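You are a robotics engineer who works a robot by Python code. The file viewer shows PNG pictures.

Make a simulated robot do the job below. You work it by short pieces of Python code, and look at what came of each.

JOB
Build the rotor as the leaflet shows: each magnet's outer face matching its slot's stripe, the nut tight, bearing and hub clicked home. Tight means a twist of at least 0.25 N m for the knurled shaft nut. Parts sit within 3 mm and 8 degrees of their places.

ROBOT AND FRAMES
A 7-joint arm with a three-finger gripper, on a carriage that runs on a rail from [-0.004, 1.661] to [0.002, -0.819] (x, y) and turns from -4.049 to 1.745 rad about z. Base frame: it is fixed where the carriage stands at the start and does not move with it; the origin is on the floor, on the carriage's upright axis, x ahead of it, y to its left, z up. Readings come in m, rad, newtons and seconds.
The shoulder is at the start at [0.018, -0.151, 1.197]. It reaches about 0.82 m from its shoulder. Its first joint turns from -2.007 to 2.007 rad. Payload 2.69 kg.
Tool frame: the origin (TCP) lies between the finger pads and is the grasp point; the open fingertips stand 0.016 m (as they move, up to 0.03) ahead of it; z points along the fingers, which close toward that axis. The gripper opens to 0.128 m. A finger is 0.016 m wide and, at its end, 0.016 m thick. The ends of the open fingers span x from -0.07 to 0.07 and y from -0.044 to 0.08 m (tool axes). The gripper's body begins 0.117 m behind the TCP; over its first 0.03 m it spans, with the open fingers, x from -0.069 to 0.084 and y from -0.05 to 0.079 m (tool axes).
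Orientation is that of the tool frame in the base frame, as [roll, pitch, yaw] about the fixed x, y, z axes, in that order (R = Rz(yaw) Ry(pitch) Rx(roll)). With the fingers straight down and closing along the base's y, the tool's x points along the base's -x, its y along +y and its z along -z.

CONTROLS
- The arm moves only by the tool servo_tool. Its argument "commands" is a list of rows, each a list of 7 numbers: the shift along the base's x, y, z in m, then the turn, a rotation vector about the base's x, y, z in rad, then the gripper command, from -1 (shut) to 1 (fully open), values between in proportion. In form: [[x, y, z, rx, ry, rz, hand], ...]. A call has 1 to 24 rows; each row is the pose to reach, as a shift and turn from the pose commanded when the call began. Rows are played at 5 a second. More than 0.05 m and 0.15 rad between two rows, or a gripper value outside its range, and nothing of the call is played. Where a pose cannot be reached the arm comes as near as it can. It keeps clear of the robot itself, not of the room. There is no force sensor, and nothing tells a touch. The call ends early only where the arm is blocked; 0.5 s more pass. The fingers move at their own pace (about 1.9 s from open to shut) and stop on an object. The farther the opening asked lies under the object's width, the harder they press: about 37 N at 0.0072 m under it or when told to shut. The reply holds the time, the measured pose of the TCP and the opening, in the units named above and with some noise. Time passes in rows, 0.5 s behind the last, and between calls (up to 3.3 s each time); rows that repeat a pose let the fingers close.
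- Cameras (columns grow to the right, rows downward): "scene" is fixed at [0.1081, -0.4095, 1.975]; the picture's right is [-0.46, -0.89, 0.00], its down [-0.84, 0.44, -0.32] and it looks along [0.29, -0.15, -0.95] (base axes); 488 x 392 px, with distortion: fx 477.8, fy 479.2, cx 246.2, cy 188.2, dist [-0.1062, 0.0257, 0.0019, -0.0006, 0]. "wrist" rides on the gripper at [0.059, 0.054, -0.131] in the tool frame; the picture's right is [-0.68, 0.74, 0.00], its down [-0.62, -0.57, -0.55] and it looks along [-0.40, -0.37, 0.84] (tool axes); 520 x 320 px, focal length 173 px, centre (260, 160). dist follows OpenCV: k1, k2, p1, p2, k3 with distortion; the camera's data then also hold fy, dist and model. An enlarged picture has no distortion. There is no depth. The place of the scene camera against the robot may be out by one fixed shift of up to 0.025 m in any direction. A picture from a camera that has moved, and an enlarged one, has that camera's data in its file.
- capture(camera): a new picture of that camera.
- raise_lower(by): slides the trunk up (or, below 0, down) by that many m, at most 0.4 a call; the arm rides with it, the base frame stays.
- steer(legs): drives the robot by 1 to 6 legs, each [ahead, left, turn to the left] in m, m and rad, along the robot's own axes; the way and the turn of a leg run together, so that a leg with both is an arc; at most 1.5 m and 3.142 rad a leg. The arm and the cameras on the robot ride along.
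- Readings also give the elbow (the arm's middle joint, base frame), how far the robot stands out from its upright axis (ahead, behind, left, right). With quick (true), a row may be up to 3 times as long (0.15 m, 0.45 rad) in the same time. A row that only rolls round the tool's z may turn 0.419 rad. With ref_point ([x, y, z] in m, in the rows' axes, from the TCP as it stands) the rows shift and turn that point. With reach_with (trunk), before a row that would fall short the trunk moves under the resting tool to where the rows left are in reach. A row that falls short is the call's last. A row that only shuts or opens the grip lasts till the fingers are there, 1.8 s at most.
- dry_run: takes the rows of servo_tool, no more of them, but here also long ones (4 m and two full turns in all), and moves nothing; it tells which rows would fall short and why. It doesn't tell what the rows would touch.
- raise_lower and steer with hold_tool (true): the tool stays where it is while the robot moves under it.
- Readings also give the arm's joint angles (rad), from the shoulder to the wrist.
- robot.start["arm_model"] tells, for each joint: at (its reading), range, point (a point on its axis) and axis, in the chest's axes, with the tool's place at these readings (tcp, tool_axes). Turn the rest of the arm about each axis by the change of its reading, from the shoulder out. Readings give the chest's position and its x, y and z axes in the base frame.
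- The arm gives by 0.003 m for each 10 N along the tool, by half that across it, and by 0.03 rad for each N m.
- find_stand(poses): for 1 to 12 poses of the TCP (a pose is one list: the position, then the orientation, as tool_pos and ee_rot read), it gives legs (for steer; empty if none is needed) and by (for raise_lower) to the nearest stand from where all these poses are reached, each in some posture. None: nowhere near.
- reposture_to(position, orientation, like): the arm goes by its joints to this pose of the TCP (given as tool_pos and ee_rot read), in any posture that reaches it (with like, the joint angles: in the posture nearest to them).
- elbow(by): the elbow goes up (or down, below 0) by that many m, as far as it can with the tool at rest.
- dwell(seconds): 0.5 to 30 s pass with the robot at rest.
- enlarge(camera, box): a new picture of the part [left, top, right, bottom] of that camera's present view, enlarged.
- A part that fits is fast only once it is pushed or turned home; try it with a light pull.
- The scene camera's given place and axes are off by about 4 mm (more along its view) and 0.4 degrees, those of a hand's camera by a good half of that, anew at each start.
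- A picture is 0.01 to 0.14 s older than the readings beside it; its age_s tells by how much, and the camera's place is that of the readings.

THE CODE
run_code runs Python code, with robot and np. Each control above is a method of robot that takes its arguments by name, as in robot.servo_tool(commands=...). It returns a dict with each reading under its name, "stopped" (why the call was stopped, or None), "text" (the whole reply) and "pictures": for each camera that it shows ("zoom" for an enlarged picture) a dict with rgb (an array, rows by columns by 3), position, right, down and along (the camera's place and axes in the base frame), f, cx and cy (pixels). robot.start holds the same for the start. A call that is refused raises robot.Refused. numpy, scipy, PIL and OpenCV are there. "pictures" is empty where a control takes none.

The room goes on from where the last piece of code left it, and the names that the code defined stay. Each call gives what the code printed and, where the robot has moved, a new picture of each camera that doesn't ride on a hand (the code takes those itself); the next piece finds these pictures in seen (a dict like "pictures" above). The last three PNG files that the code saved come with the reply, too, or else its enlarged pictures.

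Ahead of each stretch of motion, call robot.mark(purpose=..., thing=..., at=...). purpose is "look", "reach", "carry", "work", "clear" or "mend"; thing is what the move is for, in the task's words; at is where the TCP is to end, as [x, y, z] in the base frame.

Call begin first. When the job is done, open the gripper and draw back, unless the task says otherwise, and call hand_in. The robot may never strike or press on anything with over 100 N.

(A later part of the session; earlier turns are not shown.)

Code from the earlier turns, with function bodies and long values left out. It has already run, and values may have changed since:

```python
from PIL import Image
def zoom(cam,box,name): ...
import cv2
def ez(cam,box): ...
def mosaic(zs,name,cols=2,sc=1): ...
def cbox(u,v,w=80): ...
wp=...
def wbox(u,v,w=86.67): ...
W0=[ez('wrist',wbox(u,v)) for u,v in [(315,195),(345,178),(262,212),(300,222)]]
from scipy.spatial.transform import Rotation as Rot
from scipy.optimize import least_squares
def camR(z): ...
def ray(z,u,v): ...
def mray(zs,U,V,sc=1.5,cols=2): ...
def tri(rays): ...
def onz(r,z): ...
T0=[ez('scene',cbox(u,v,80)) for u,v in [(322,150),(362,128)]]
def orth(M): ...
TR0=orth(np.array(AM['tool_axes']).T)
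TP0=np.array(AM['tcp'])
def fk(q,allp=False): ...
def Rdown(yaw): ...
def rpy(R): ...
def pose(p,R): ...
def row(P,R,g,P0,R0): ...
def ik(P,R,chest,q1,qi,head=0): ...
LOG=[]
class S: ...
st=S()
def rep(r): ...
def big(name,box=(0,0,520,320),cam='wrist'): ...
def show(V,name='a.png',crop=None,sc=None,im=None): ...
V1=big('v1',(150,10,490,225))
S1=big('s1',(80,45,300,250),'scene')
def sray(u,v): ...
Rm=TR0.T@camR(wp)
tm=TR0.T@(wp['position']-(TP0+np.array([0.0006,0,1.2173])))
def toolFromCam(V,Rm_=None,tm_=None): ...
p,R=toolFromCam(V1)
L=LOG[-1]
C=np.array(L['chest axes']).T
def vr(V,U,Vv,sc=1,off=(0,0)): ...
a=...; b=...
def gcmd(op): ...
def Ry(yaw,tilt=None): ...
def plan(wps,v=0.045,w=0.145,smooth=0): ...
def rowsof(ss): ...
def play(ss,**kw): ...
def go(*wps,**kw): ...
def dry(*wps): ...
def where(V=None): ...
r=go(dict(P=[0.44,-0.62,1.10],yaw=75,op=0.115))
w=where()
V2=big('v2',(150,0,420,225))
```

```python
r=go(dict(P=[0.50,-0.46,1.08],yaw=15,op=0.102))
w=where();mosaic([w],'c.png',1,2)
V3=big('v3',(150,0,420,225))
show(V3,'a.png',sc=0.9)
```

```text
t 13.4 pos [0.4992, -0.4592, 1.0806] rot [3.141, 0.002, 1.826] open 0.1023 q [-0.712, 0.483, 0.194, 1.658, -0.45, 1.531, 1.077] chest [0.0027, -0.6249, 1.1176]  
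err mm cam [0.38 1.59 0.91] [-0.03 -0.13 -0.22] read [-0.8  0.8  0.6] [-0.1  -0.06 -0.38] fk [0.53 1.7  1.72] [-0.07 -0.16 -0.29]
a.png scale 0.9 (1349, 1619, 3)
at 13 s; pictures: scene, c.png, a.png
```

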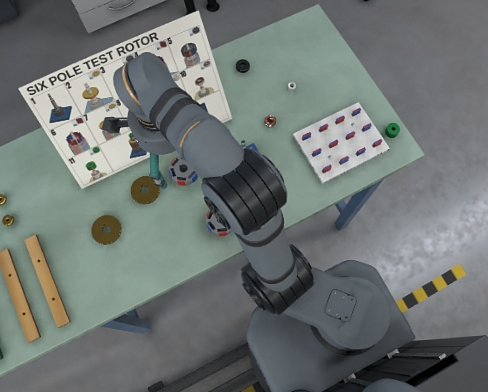

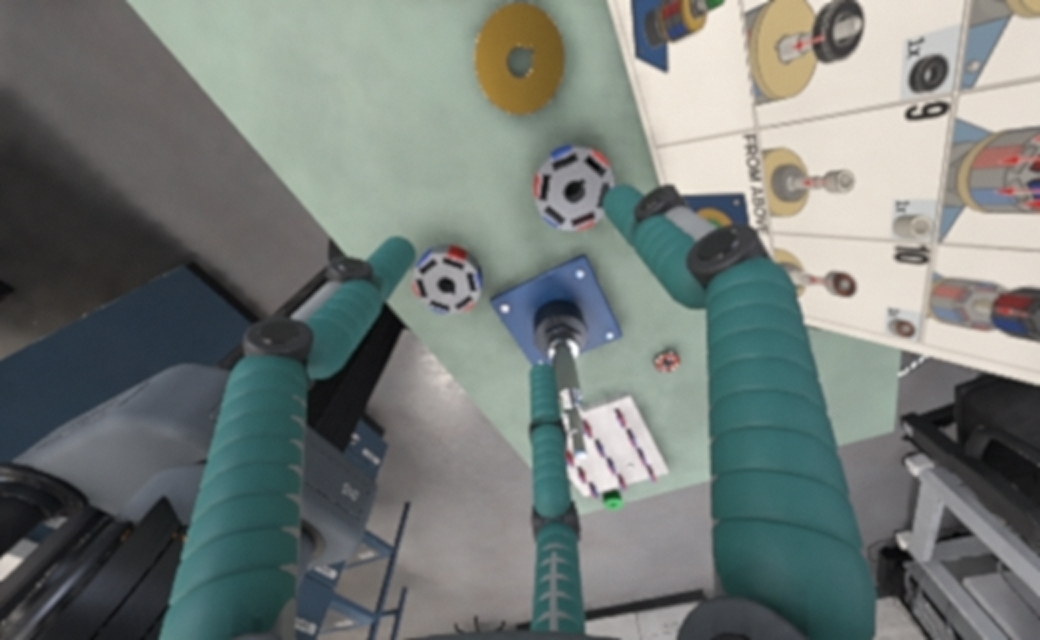

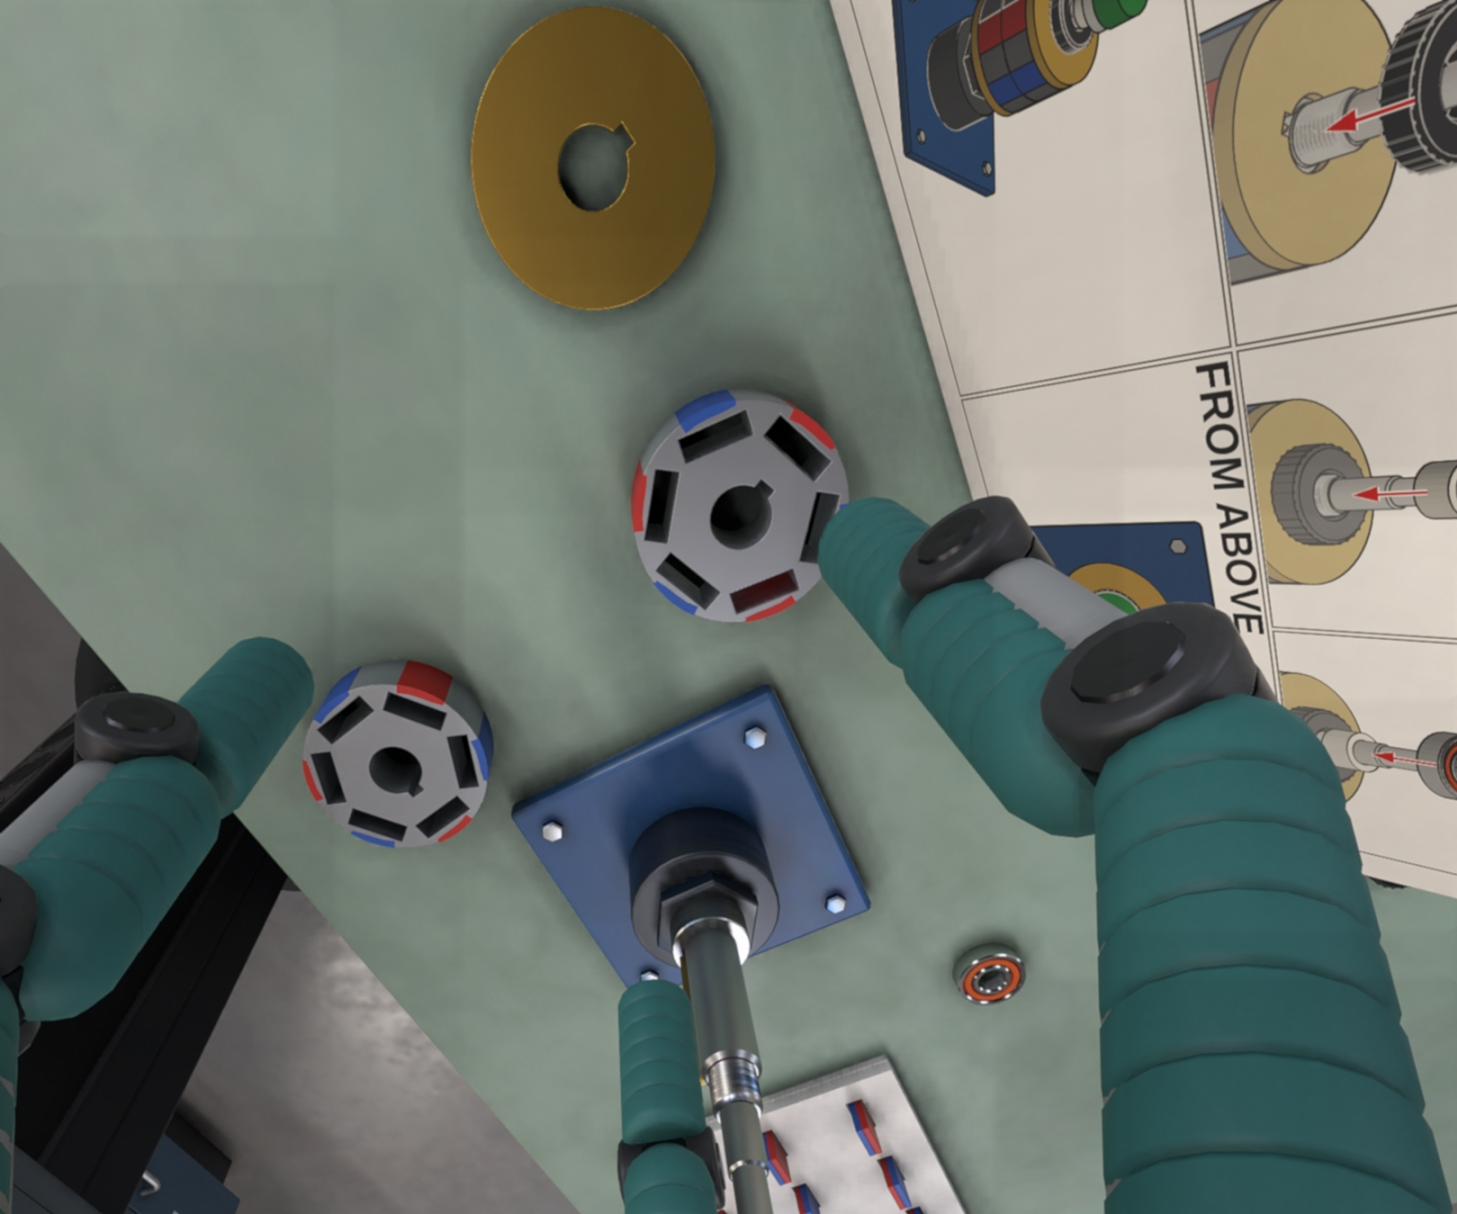

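```python
V3b=big('v3b',(240,190,345,265))
def nrm(z,u,v): return np.array([(u-z['cx'])/z['f'],(v-z['cy'])/z['f']])
def mn(zs,U,V,sc=1.5,cols=2):
    h,w=zs[0]['rgb'].shape[:2];u,v=U/sc,V/sc;i=int(v//h)*cols+int(u//w);return nrm(zs[i],u%w,v%h)
CAMS={'s':S1,'v0':W0[0],'v1':V1,'v2':V2,'v3':V3}
OBS=[]
def addp(c,V,sc,off,d):
    for k,(u,v) in d.items(): OBS.append((c,k,nrm(V,u/sc+off[0],v/sc+off[1]),V['f']))
addp('v1',V1,1.3,(0,0),dict(hub=(190,227),tbf=(544,631),tbn=(990,550),c1=(390,67),c2=(1267,393),c3=(1033,963),c4=(328,760)))
addp('v1',V1,1.5,(450,750),dict(bear=(545,207),sp=(135,304),nut=(306,637),b3=(907,146),b2=(1208,232),ic=(767,436),jn=(1222,552)))
addp('v2',V2,1.4,(480,0),dict(b1=(350,499),b2=(682,745),b4=(137,872),tip=(507,1137),cA=(1071,465),cB=(366,57),jn=(1270,690)))
addp('v2',V2,1.3,(50,680),dict(tbn=(376,340),tbf=(399,601),c3=(731,364),c4=(470,726),c1=(86,573),hub=(155,690),bear=(944,373),nut=(1325,621),ic=(1277,242)))
addp('v3',V3,0.9,(0,0),dict(b1=(552,832),b2=(756,738),b3=(836,904),cA=(740,517),cB=(395,770),d1=(593,167),bear=(990,978),jn=(962,397),c3=(889,1071)))
addp('s',S1,1,(0,0),dict(b1=(942,909),b2=(842,724),b3=(1035,631),b4=(1139,811),tip=(987,591),cA=(633,746),cB=(854,1042),d1=(403,871),nut=(982,130),sp=(1276,254),bear=(1146,464),ic=(898,450),jn=(563,603)))
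for k,(u,v) in dict(tbn=(436,358),tbf=(1012,266),c3=(99,150),c4=(1066,64),c1=(1346,478),hub=(1382,299)).items(): OBS.append(('s',k,mn(T0,u,v),2900))
for k,(u,v) in dict(b1=(386,130),b2=(484,230),b3=(335,315),b4=(235,222),tip=(1376,761),cA=(1174,345),cB=(964,187),d1=(1364,210),nut=(1329,806),sp=(1104,779),bear=(1177,655),hub=(202,820),tbf=(377,798),c1=(197,748),ic=(457,394)).items(): OBS.append(('v0',k,mn(W0,u,v),1040))
def E3(v): return Rot.from_rotvec(v).as_matrix()
def camfix(V,mount,dv):
    R=camR(V);c=np.array(V['position'],float)
    if mount is not None: c=c+R@mount[:3];R=R@E3(mount[3:])
    # view noise acts at the TCP (0.15 ahead)
    piv=c+R@np.array([0,0,0.15]) if mount is not None else c
    Rv=E3(dv[3:]);return piv+Rv@(c-piv)+dv[:3],Rv@R
names=sorted({o[1] for o in OBS});cn=list(CAMS)
X0=np.array([tri([(np.array(CAMS[c]['position']),(lambda d:d/np.linalg.norm(d))(camR(CAMS[c])@np.r_[x,1])) for c,k,x,f in OBS if k==n])[0] for n in names])
def unpack(p): return p[:6],p[6:6+6*len(cn)].reshape(-1,6),p[6+6*len(cn):].reshape(-1,3)
def res(p):
    m,dv,X=unpack(p);r=[m[:3]/0.0025,m[3:]/0.004];C={}
    for i,c in enumerate(cn):
        C[c]=camfix(CAMS[c],None if c=='s' else m,dv[i])
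        r+= [dv[i,:3]/0.02,dv[i,3:]/0.007] if c=='s' else [dv[i,:3]/0.0005,dv[i,3:]/0.0015]
    for c,k,x,f in OBS:
        y=C[c][1].T@(X[names.index(k)]-C[c][0]);r.append((y[:2]/y[2]-x)*f/1.0)
    return np.concatenate(r)
s=least_squares(res,np.r_[np.zeros(6+6*len(cn)),X0.ravel()],x_scale=1e-3,loss='soft_l1')
m,dv,X=unpack(s.x);cov=np.linalg.inv(s.jac.T@s.jac);sd=np.sqrt(np.diag(cov))
print('mount',m*1e3,sd[:6]*1e3);print(dv*1e3);print('rms',np.sqrt(np.mean(s.fun[6+6*len(cn):]**2)))
for n,x,e in zip(names,X,unpack(sd)[2]): print(n,x,e*1e3)
PT=dict(zip(names,X))
```

```text
code17:37: RuntimeWarning: invalid value encountered in sqrt
  m,dv,X=unpack(s.x);cov=np.linalg.inv(s.jac.T@s.jac);sd=np.sqrt(np.diag(cov))
mount [ 0.7645  1.0211  0.6055 -1.6196 -2.1612  0.9732] [0.8902 1.6484 2.2467 1.6418 1.82   2.4214]
[[-13.4572  -9.8337   1.2616   1.6083  -2.1485  -1.8229]
 [  0.0088  -0.0192   0.0163  -0.3769   0.1517   0.5556]
 [ -0.0326  -0.1739  -0.2514  -0.5997   0.2437  -0.4893]
 [  0.3327   0.2975  -0.0496   0.4357  -0.4965  -0.5243]
 [ -0.283   -0.0672   0.2994  -0.4993   0.2202   0.1605]]
rms 0.44811318730243604
b1 [ 0.4258 -0.561   0.8779] [0.651  0.6177 2.8842]
b2 [ 0.5179 -0.561   0.8781] [0.5786 0.5735 2.8777]
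b3 [ 0.5181 -0.6527  0.8778] [0.5554 0.5716 2.8708]
b4 [ 0.4262 -0.6529  0.8773] [0.6737 0.7067 3.0784]
bear [ 0.5678 -0.7341  0.871 ] [0.6159 0.5968 2.8995]
c1 [ 0.3581 -0.9662  0.8728] [0.8836 1.0398 3.07  ]
c2 [ 0.3573 -0.7584  0.8432] [nan nan nan]
c3 [ 0.5065 -0.7662  0.8746] [0.6489 0.669  2.9218]
c4 [ 0.5072 -0.9657  0.8737] [0.9465 0.9952 3.0837]
cA [ 0.5452 -0.4783  0.8884] [0.6835 0.6385 2.911 ]
cB [ 0.3889 -0.5026  0.8878] [0.7497 0.6781 2.8641]
d1 [ 0.5463 -0.3714  0.871 ] [0.8645 0.7976 3.0888]
hub [ 0.3976 -1.0014  0.8815] [0.9219 1.1051 3.0879]
ic [ 0.6228 -0.6407  0.8745] [0.7059 0.5903 2.9451]
jn [ 0.624  -0.481   0.8749] [0.7178 0.6822 2.9543]
nut [ 0.7491 -0.7479  0.8732] [1.243  0.8024 3.0456]
sp [ 0.6315 -0.8345  0.8734] [1.0187 0.7391 3.0819]
tbf [ 0.4576 -0.9162  0.8762] [0.7902 0.8588 2.9861]
tbn [ 0.4075 -0.8164  0.8764] [0.6614 0.749  2.9124]
tip [ 0.471  -0.6072  1.0549] [0.8386 0.678  2.9719]
at 13 s; pictures: 148_zoom.png, 149_zoom.png, 150_zoom.png
```

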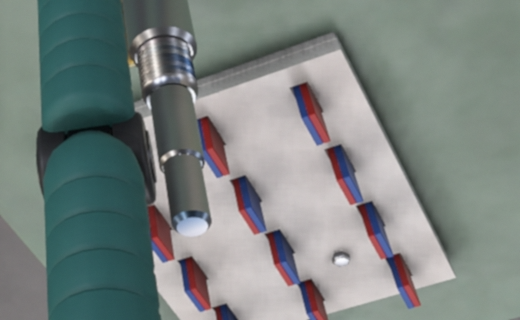

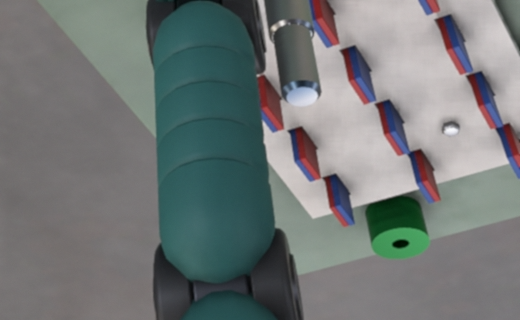

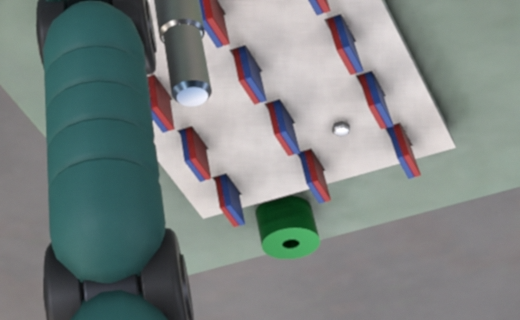

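```python
MOUNT=m.copy()
from scipy.ndimage import map_coordinates,gaussian_filter
def toolcam(mount): # camera pose in tool frame
    return tm+Rm@mount[:3],Rm@E3(mount[3:])
def proj(V,C,X):
    y=(np.atleast_2d(X)-C[0])@C[1];return np.c_[y[:,0]/y[:,2]*V['f']+V['cx'],y[:,1]/y[:,2]*V['f']+V['cy']]
def samp(im,uv):
    return np.stack([map_coordinates(im[...,c],[uv[...,1]-0.5,uv[...,0]-0.5],order=1,mode='nearest') for c in range(im.shape[2])],-1)
def draw(im,curves,col=(255,255,0),sc=1,off=(0,0),th=1):
    for c in curves:
        p=np.round(((np.array(c)-off)*sc-0.5)*16).astype(np.int32)
        cv2.polylines(im,[p],False,col,th,cv2.LINE_AA,4)
def overlay(V,curves,name='a.png',crop=None,sc=None,pts=None,ret=False):
    H,W=V['rgb'].shape[:2]
    if crop is None: crop=(0,0,W,H)
    crop=[int(max(0,crop[0])),int(max(0,crop[1])),int(min(W,crop[2])),int(min(H,crop[3]))]
    im=V['rgb'][crop[1]:crop[3],crop[0]:crop[2]]
    if sc is None: sc=min(1400/im.shape[1],1100/im.shape[0],3)
    im=np.ascontiguousarray(cv2.resize(im,None,fx=sc,fy=sc,interpolation=cv2.INTER_CUBIC))
    draw(im,curves,sc=sc,off=crop[:2])
    if pts is not None:
        for p in pts: cv2.circle(im,tuple(np.round((np.array(p)-crop[:2])*sc-0.5).astype(int).tolist()),1,(255,0,255),-1)
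    if ret: return im
    Image.fromarray(im).save(name);print(name,'crop',crop,'sc',round(sc,3))
FAZ=np.radians([90,-30,210])
def capsil(C,cen,ax,rad,L=0.018,n=24):
    """silhouette of a capsule end at cen, axis ax pointing back up the finger"""
    v=cen-C[0];d=np.linalg.norm(v);v/=d
    a=ax-v*(ax@v);a/=np.linalg.norm(a);b=np.cross(v,a)
    ph=np.linspace(np.pi/2,3*np.pi/2,n)
    k=np.sqrt(1-(rad/d)**2)
    arc=cen-v*rad*rad/d+rad*k*(np.cos(ph)[:,None]*a+np.sin(ph)[:,None]*b)
    w=(cen-C[0]);w-=ax*(w@ax);dd=np.linalg.norm(w);w/=dd;bb=np.cross(w,ax);bb*=np.sign(bb@b);kk=np.sqrt(1-(rad/dd)**2)
    ls=np.linspace(L,0.002,8)[:,None]
    s1=cen+ls*ax-w*rad*rad/dd+rad*kk*bb;s2=cen+ls[::-1]*ax-w*rad*rad/dd-rad*kk*bb
    return np.r_[s1,arc,s2]
def fingersil(C,R_,z,lean=0,rad=0.008,idx=(0,1,2)):
    out=[]
    for i in idx:
        u=np.array([np.cos(FAZ[i]),np.sin(FAZ[i]),0]);ax=np.sin(lean)*u-np.cos(lean)*np.array([0,0,1.])
        out.append(capsil(C,u*R_+np.array([0,0,z]),ax,rad))
    return out
C=toolcam(MOUNT)
overlay(V1,[proj(V1,C,c) for c in fingersil(C,0.0719,0.008)],'a.png',crop=(0,400,1400,1290))
overlay(V3,[proj(V3,C,c) for c in fingersil(C,0.0592,0.016)],'b.png',crop=(0,400,1400,1349))
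```

```text
a.png crop [0, 400, 1400, 1288] sc 1.0
b.png crop [0, 400, 1400, 1349] sc 1.0
at 13 s; pictures: a.png, b.png
```

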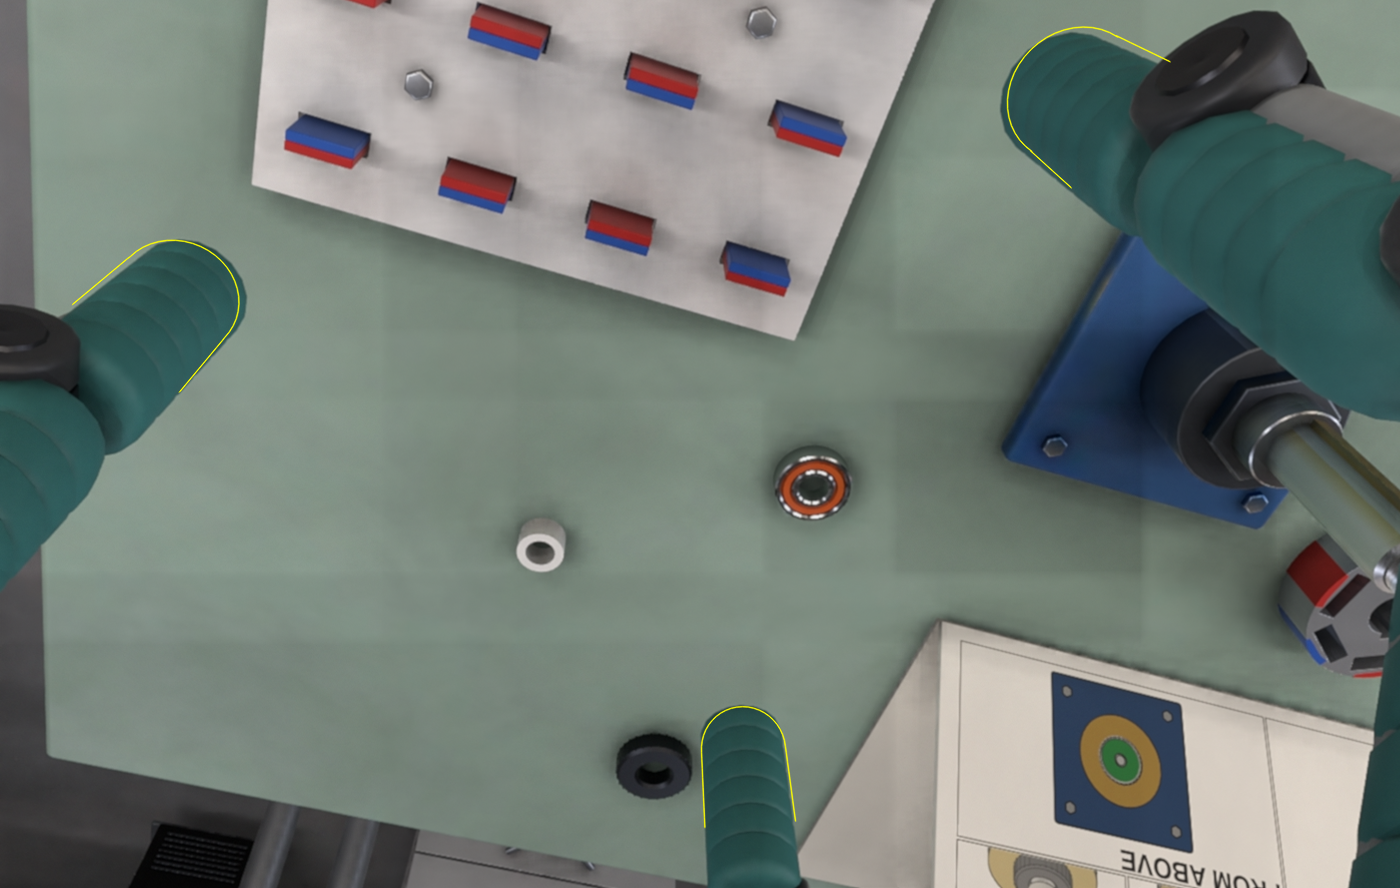

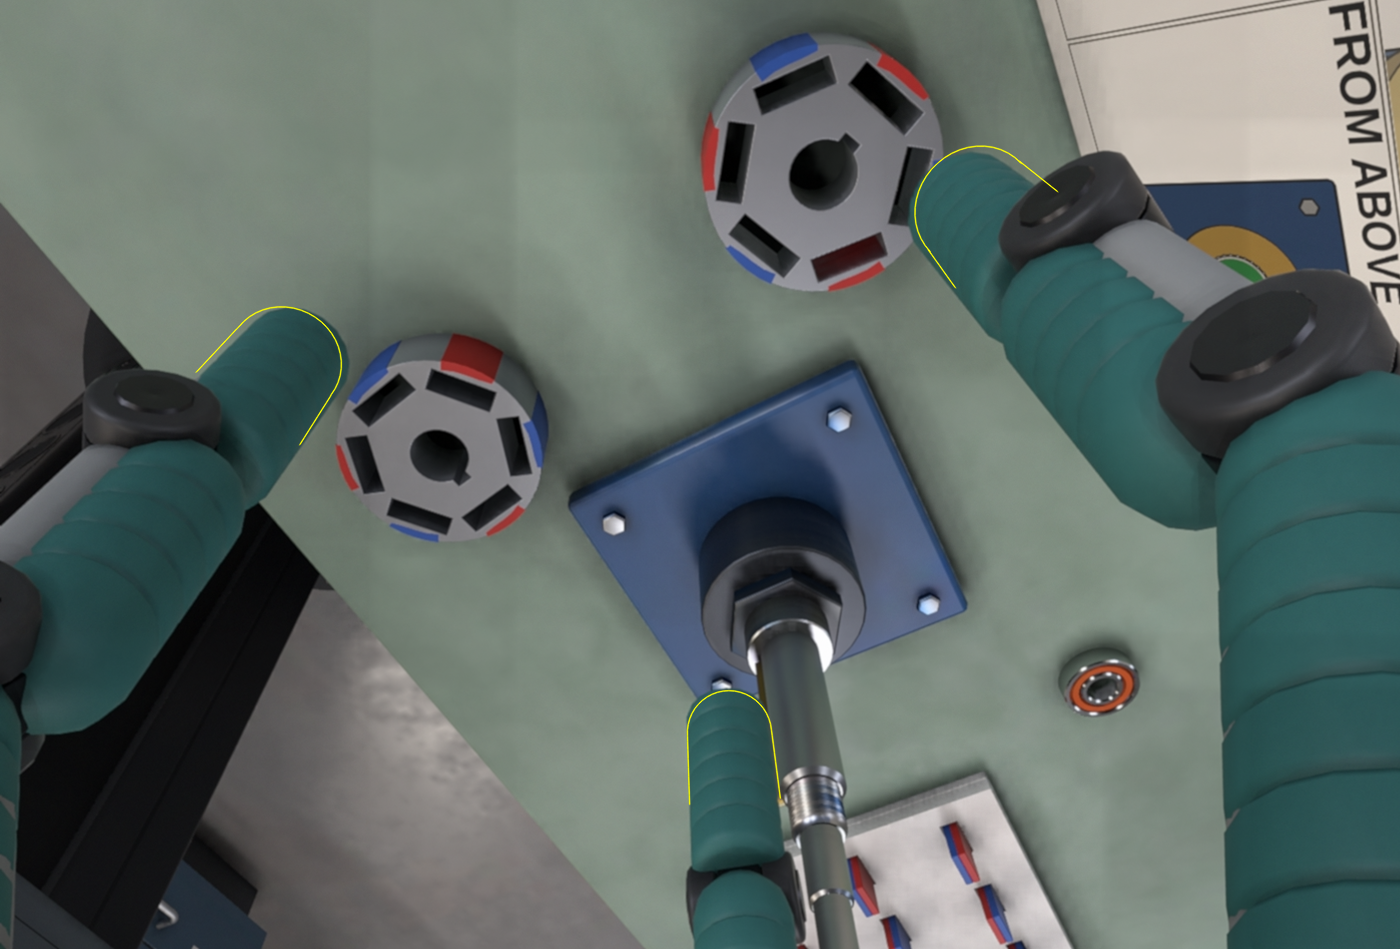

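```python
def fimg(V):
    if 'fl' not in V: V['fl']=cv2.GaussianBlur(np.sqrt(V['rgb'].astype(np.float32)+4)*12,(0,0),0.8)
    return V['fl']
def edges(V,uv,k,minG=2.0,pol=None):
    t=np.gradient(uv,axis=0);t/=np.linalg.norm(t,axis=1)[:,None]+1e-9;n=np.c_[t[:,1],-t[:,0]]
    s=np.arange(-k-1.5,k+1.51,0.5);im=fimg(V)
    pr=sum(samp(im,uv[:,None,:]+s[None,:,None]*n[:,None,:]+o*t[:,None,:]) for o in (-1.5,0,1.5))/3
    d=(pr[:,4:]-pr[:,:-4])/2;ss=s[2:-2]
    g=np.linalg.norm(d,axis=2) if pol is None else np.maximum(d@np.array(pol,float),0)
    loc=np.zeros_like(g,bool);loc[:,1:-1]=(g[:,1:-1]>=g[:,:-2])&(g[:,1:-1]>g[:,2:])
    sc=g*loc*np.exp(-0.5*(ss/(k*0.9))**2);i=np.clip(sc.argmax(1),1,len(ss)-2);a=np.arange(len(uv))
    y0,y1,y2=g[a,i-1],g[a,i],g[a,i+1];off=ss[i]+0.5*np.clip(0.5*(y0-y2)/(y0-2*y1+y2-1e-9),-1,1)
    H,W=im.shape[:2];ok=(sc[a,i]>0)&(y1>minG)&(uv[:,0]>k+3)&(uv[:,0]<W-k-3)&(uv[:,1]>k+3)&(uv[:,1]<H-k-3)
    return uv+off[:,None]*n,n,ok
def efit(fun,p0,ks=(8,5,3,2.5),prior=None,xs=1e-3,sig=1.0,minG=2.0,verbose=True):
    """fun(p)-> list of (V,uv[,mask[,pol]])"""
    p=np.array(p0,float)
    for k in ks:
        cs=fun(p);E=[]
        for c in cs:
            e,n,ok=edges(c[0],c[1],k,minG,c[3] if len(c)>3 else None)
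            if len(c)>2 and c[2] is not None: ok&=c[2]
            E.append((e,n,ok))
        ne=sum(x[2].sum() for x in E);fs=max(0.5,k/5)
        def r(p):
            d=np.concatenate([((c[1]-e)*n).sum(1)[ok] for c,(e,n,ok) in zip(fun(p),E)])
            d=np.sign(d)*fs*np.sqrt(np.log1p((d/fs)**2))/sig
            return d if prior is None else np.r_[d,prior(p)]
        s=least_squares(r,p,x_scale=xs,max_nfev=25);p=s.x
    d=np.concatenate([((c[1]-e)*n).sum(1)[ok] for c,(e,n,ok) in zip(fun(p),E)])
    sd=np.sqrt(np.abs(np.diag(np.linalg.pinv(s.jac.T@s.jac))))
    if verbose: print('n',ne,'med|r| %.2f'%np.median(np.abs(d)),'in1px %.2f'%np.mean(np.abs(d)<1))
    efit.E=E;efit.sd=sd
    return p
def fitfing(V,p0,mount=None,idx=(0,1,2)):
    C=toolcam(MOUNT if mount is None else mount)
    f=lambda p:[(V,proj(V,C,c)) for c in fingersil(C,*p,idx=idx)]
    p=efit(f,p0,ks=(10,6,4),xs=[1e-3,1e-3,1e-2,1e-3]);return p,[c[1] for c in f(p)]
for V,p0 in [(V1,[0.071,0.008,0,0.008]),(V2,[0.065,0.012,0,0.008]),(V3,[0.0585,0.015,0,0.008])]:
    p,cs=fitfing(V,p0);print(V['log']['opening'],p*1e3,'R-op/2',(p[0]-V['log']['opening']/2)*1e3)
overlay(V3,cs,'a.png',crop=(100,500,1200,1349))
```

```text
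n 117 med|r| 0.38 in1px 0.78
0.1277 [70.9618  8.8379 24.4806  7.8233] R-op/2 7.1117628587837185
n 119 med|r| 0.53 in1px 0.81
0.1151 [64.5927 13.2687 22.1062  7.8096] R-op/2 7.042714871899371
n 118 med|r| 0.39 in1px 0.85
0.1023 [58.0845 16.714  28.3065  7.8107] R-op/2 6.934480587137491
a.png crop [100, 500, 1200, 1349] sc 1.273
at 13 s; pictures: a.png
```

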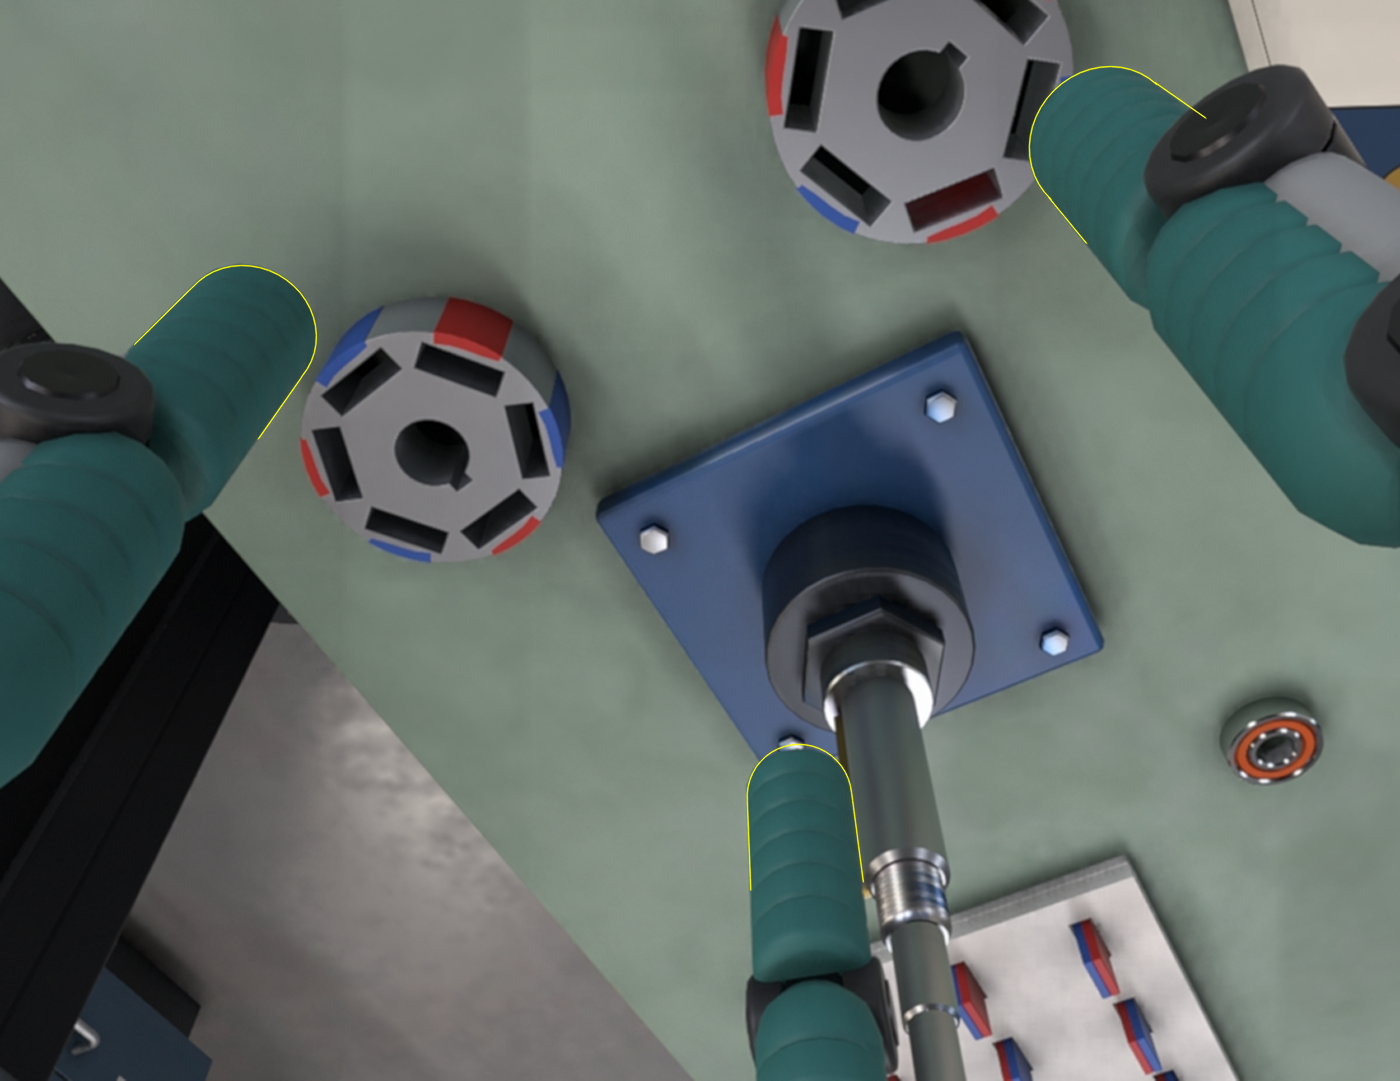

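```python
def tipz(op):
    R_=op/2+0.007;return 0.0298-0.0624*(1-np.sqrt(1-((R_-0.0322)/0.0624)**2))
r=go(dict(P=[0.540,-0.380,0.99],yaw=-18,op=0.094),dict(P=[0.5463,-0.3714,0.945],yaw=-25,op=0.088),dict(P=[0.5463,-0.3714,0.92],v=0.02))
w=where();mosaic([w],'c.png',1,2)
V4=big('v4',(165,60,400,260))
show(V4,'a.png',sc=1)
```

```text
t 15.4 pos [0.5471, -0.3722, 0.9192] rot [3.139, 0.005, 1.136] open 0.0884 q [-0.934, 0.588, 0.679, 1.573, -0.284, 1.042, 2.056] chest [0.003, -0.6249, 1.1176]  
err mm cam [-0.2  -1.65 -1.81] [-0.26 -0.    0.12] read [ 0.8 -0.8 -0.8] [-0.32 -0.01  0.09] fk [ 1.21  1.01 -0.55] [-0.22  0.04  0.11]
a.png scale 1 (1199, 1409, 3)
at 15 s; pictures: scene, c.png, a.png
```

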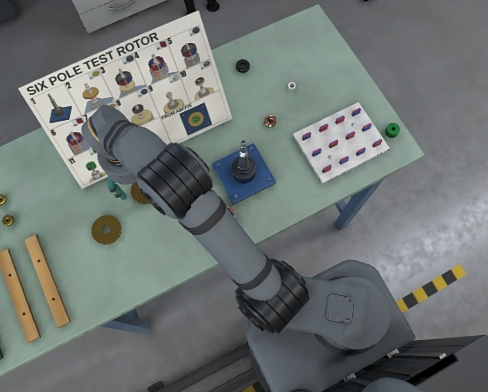

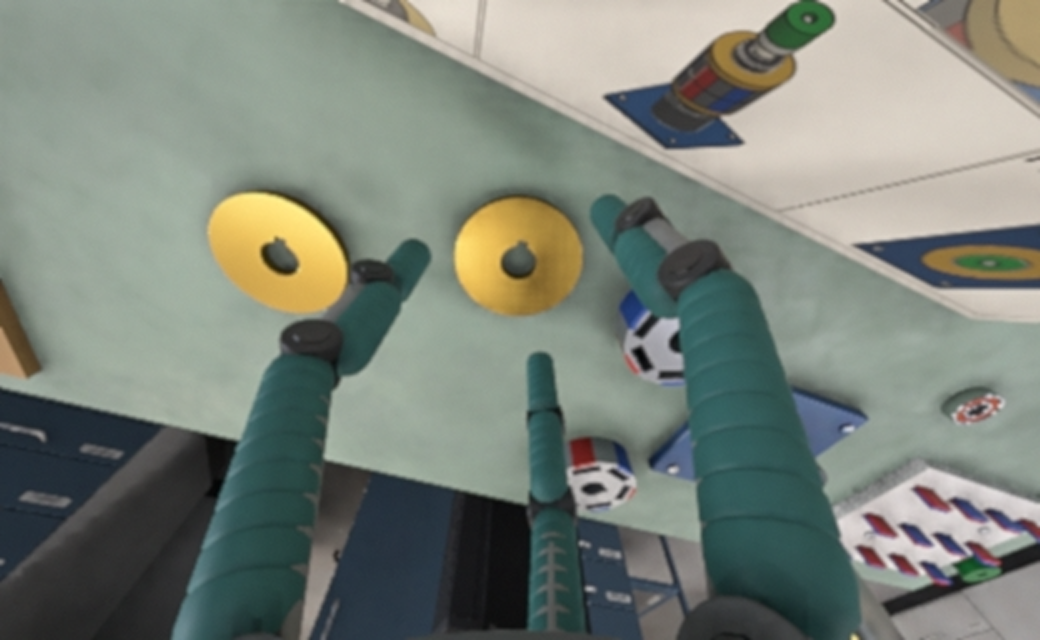

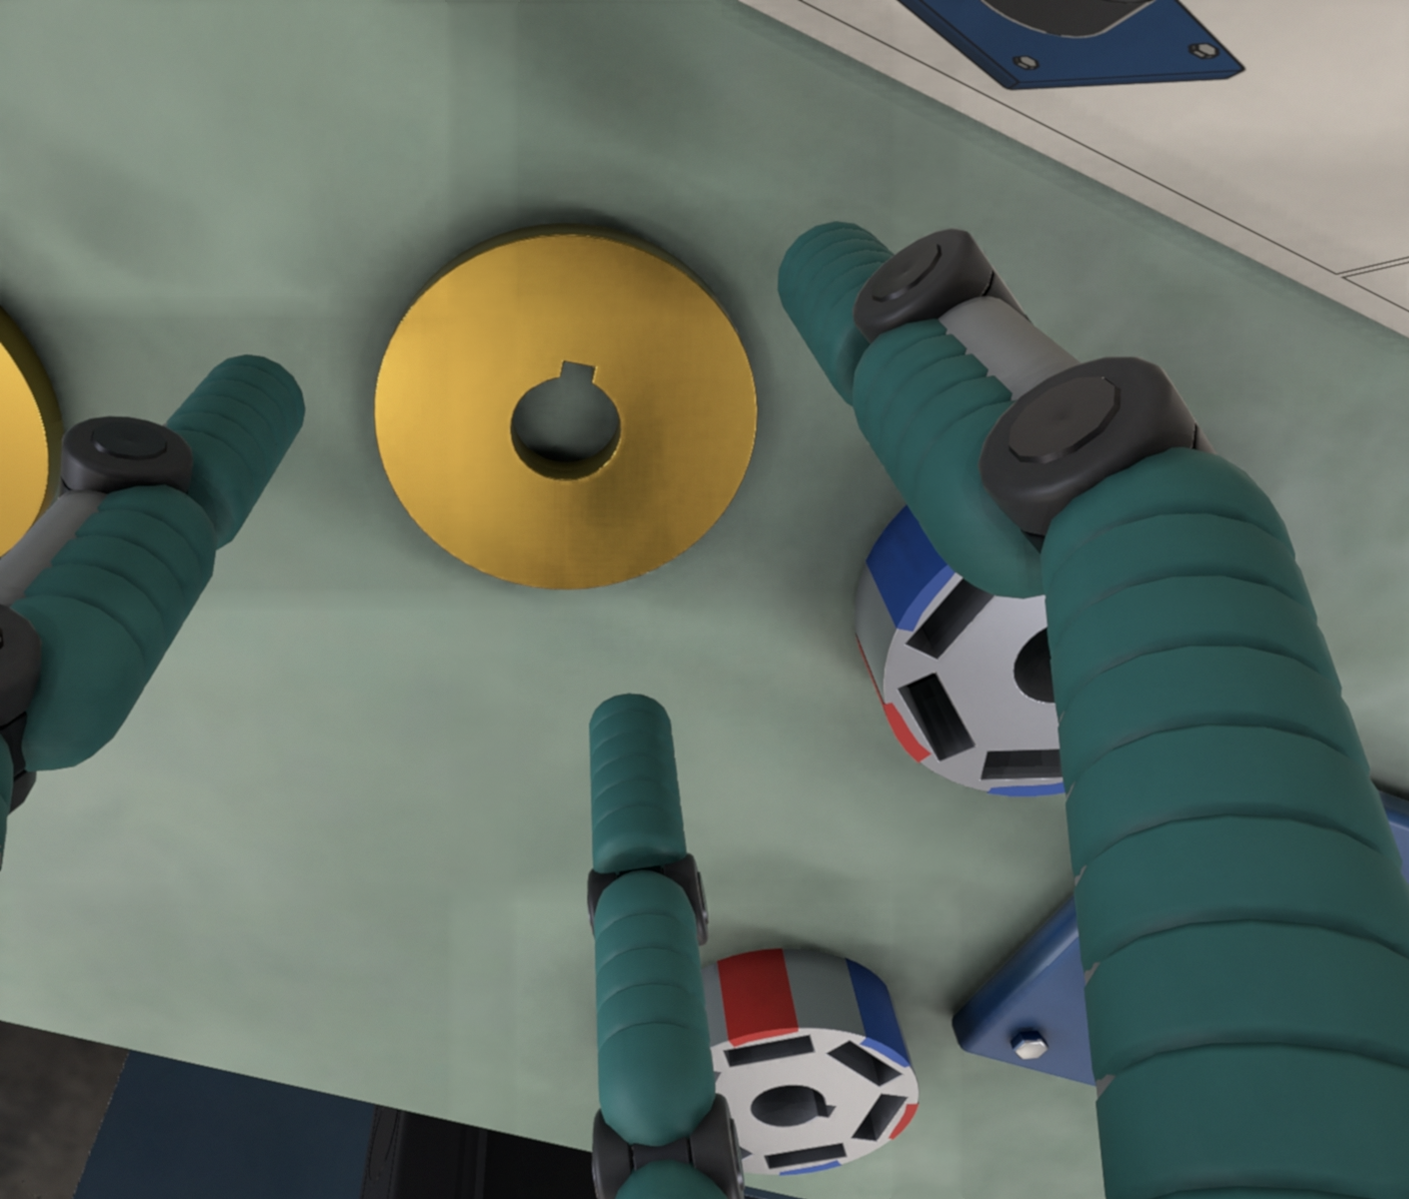

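```python
V4b=big('v4b',(100,90,187,165))
def R2(a): return np.array([[np.cos(a),-np.sin(a)],[np.sin(a),np.cos(a)]])
def circ(x,y,z,r,a0=0,a1=2*np.pi,n=48):
    a=np.linspace(a0,a1,n);return np.c_[x+r*np.cos(a),y+r*np.sin(a),np.full(n,z)]
def seg(x,y,z,th,p,q,n=5,m=0.15):
    t=np.linspace(m,1-m,n)[:,None];P=(np.array(p)*(1-t)+np.array(q)*t)@R2(th).T;return np.c_[P+[x,y],np.full(n,z)]
def keyed(x,y,z,th,rb,kw,kr):
    a=np.arcsin(kw/rb);x0=rb*np.cos(a)
    return [circ(x,y,z,rb,th+a+0.15,th+2*np.pi-a-0.15,30),seg(x,y,z,th,(x0,kw),(kr,kw),3,0.3),seg(x,y,z,th,(x0,-kw),(kr,-kw),3,0.3),seg(x,y,z,th,(kr,-kw),(kr,kw),4,0.25)]
def slots(x,y,z,th,r1,r2,hw,which=range(6)):
    o=[]
    for i in which:
        t=th+i*np.pi/3
        o+=[seg(x,y,z,t,(r1,-hw),(r1,hw),6),seg(x,y,z,t,(r2,-hw),(r2,hw),6),seg(x,y,z,t,(r1,hw),(r2,hw),3,0.3),seg(x,y,z,t,(r1,-hw),(r2,-hw),3,0.3)]
    return o
def frontarc(C,x,y,z,r,half=1.0,n=24):
    a=np.arctan2(C[0][1]-y,C[0][0]-x);return circ(x,y,z,r,a-half,a+half,n)
def fmask(V):
    if 'fm' not in V:
        im=cv2.GaussianBlur(V['rgb'],(0,0),1.5).astype(int);r,g,b=im[...,0],im[...,1],im[...,2]
        mk=((g>r*1.45+2)&(b>g*0.8)&(b<g*1.12)&(g>25)).astype(np.uint8)
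        mk=cv2.morphologyEx(mk,cv2.MORPH_OPEN,np.ones((9,9),np.uint8));V['fm']=cv2.dilate(mk,np.ones((13,13),np.uint8))
    return V['fm']
def cur(V,C,X,pol=None):
    uv=proj(V,C,X);H,W=V['rgb'].shape[:2];ij=np.clip(uv.astype(int),0,[W-1,H-1])
    return (V,uv,fmask(V)[ij[:,1],ij[:,0]]==0,pol)
DV={c:dv[i].copy() for i,c in enumerate(cn)}
def camof(V,key=None,mount=None,d=None):
    key=key or V['name']
    if d is None: d=DV.get(key,np.zeros(6))
    return camfix(V,None if V.get('cam')=='scene' else (MOUNT if mount is None else mount),d)
DV['s1']=DV['s'];DV['v3b']=DV['v3']
def rect(V,C,x,y,z,half,px=0.1e-3):
    n=int(2*half/px);g=(np.arange(n)+0.5)*px-half
    X=np.stack(np.broadcast_arrays(x-g[:,None],y-g[None,:],z+0*g[:,None]),-1).reshape(-1,3)  # up = +x, left = +y
    uv=proj(V,C,X).reshape(n,n,2).astype(np.float32)-0.5
    return cv2.remap(V['rgb'],uv[...,0],uv[...,1],cv2.INTER_CUBIC)
ims=[rect(V,camof(V),*PT[k],0.04,0.16e-3) for V,k in [(V3,'cA'),(V3,'cB'),(V4,'d1'),(S1,'cA'),(S1,'cB'),(V3,'d1')]]
mosaic(ims,'a.png',3)
def vrect(V,C,x,y,z0,z1,half,px=0.2e-3):
    d=np.array([x,y])-C[0][:2];d/=np.linalg.norm(d);s_=np.array([d[1],-d[0],0])
    g=np.arange(-half,half,px)+px/2;zz=np.arange(z1,z0,-px)-px/2
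    X=np.array([x,y,0])+g[None,:,None]*s_+zz[:,None,None]*np.array([0,0,1.])
    uv=proj(V,C,X.reshape(-1,3)).reshape(len(zz),len(g),2).astype(np.float32)-0.5
    im=cv2.remap(V['rgb'],uv[...,0],uv[...,1],cv2.INTER_CUBIC)
    for z in np.arange(np.ceil(z0*100),z1*100):
        j=int((z1-z/100)/px);cv2.line(im,(0,j),(12,j),(255,255,0));cv2.putText(im,'%d'%(z*10),(14,j+4),0,0.4,(255,255,0))
    return im
J=np.array([0.4715,-0.607])
mosaic([vrect(V,C,*J,0.88,1.07,0.025) for V,C in [(V3,camof(V3)),(V3b,camof(V3b)),(V2,camof(V2)),(V1,camof(V1)),(W0[3],camfix(W0[3],MOUNT,DV['v0'])),(S1,camof(S1))]],'b.png',6)
```

```text
at 15 s; pictures: a.png, b.png
```

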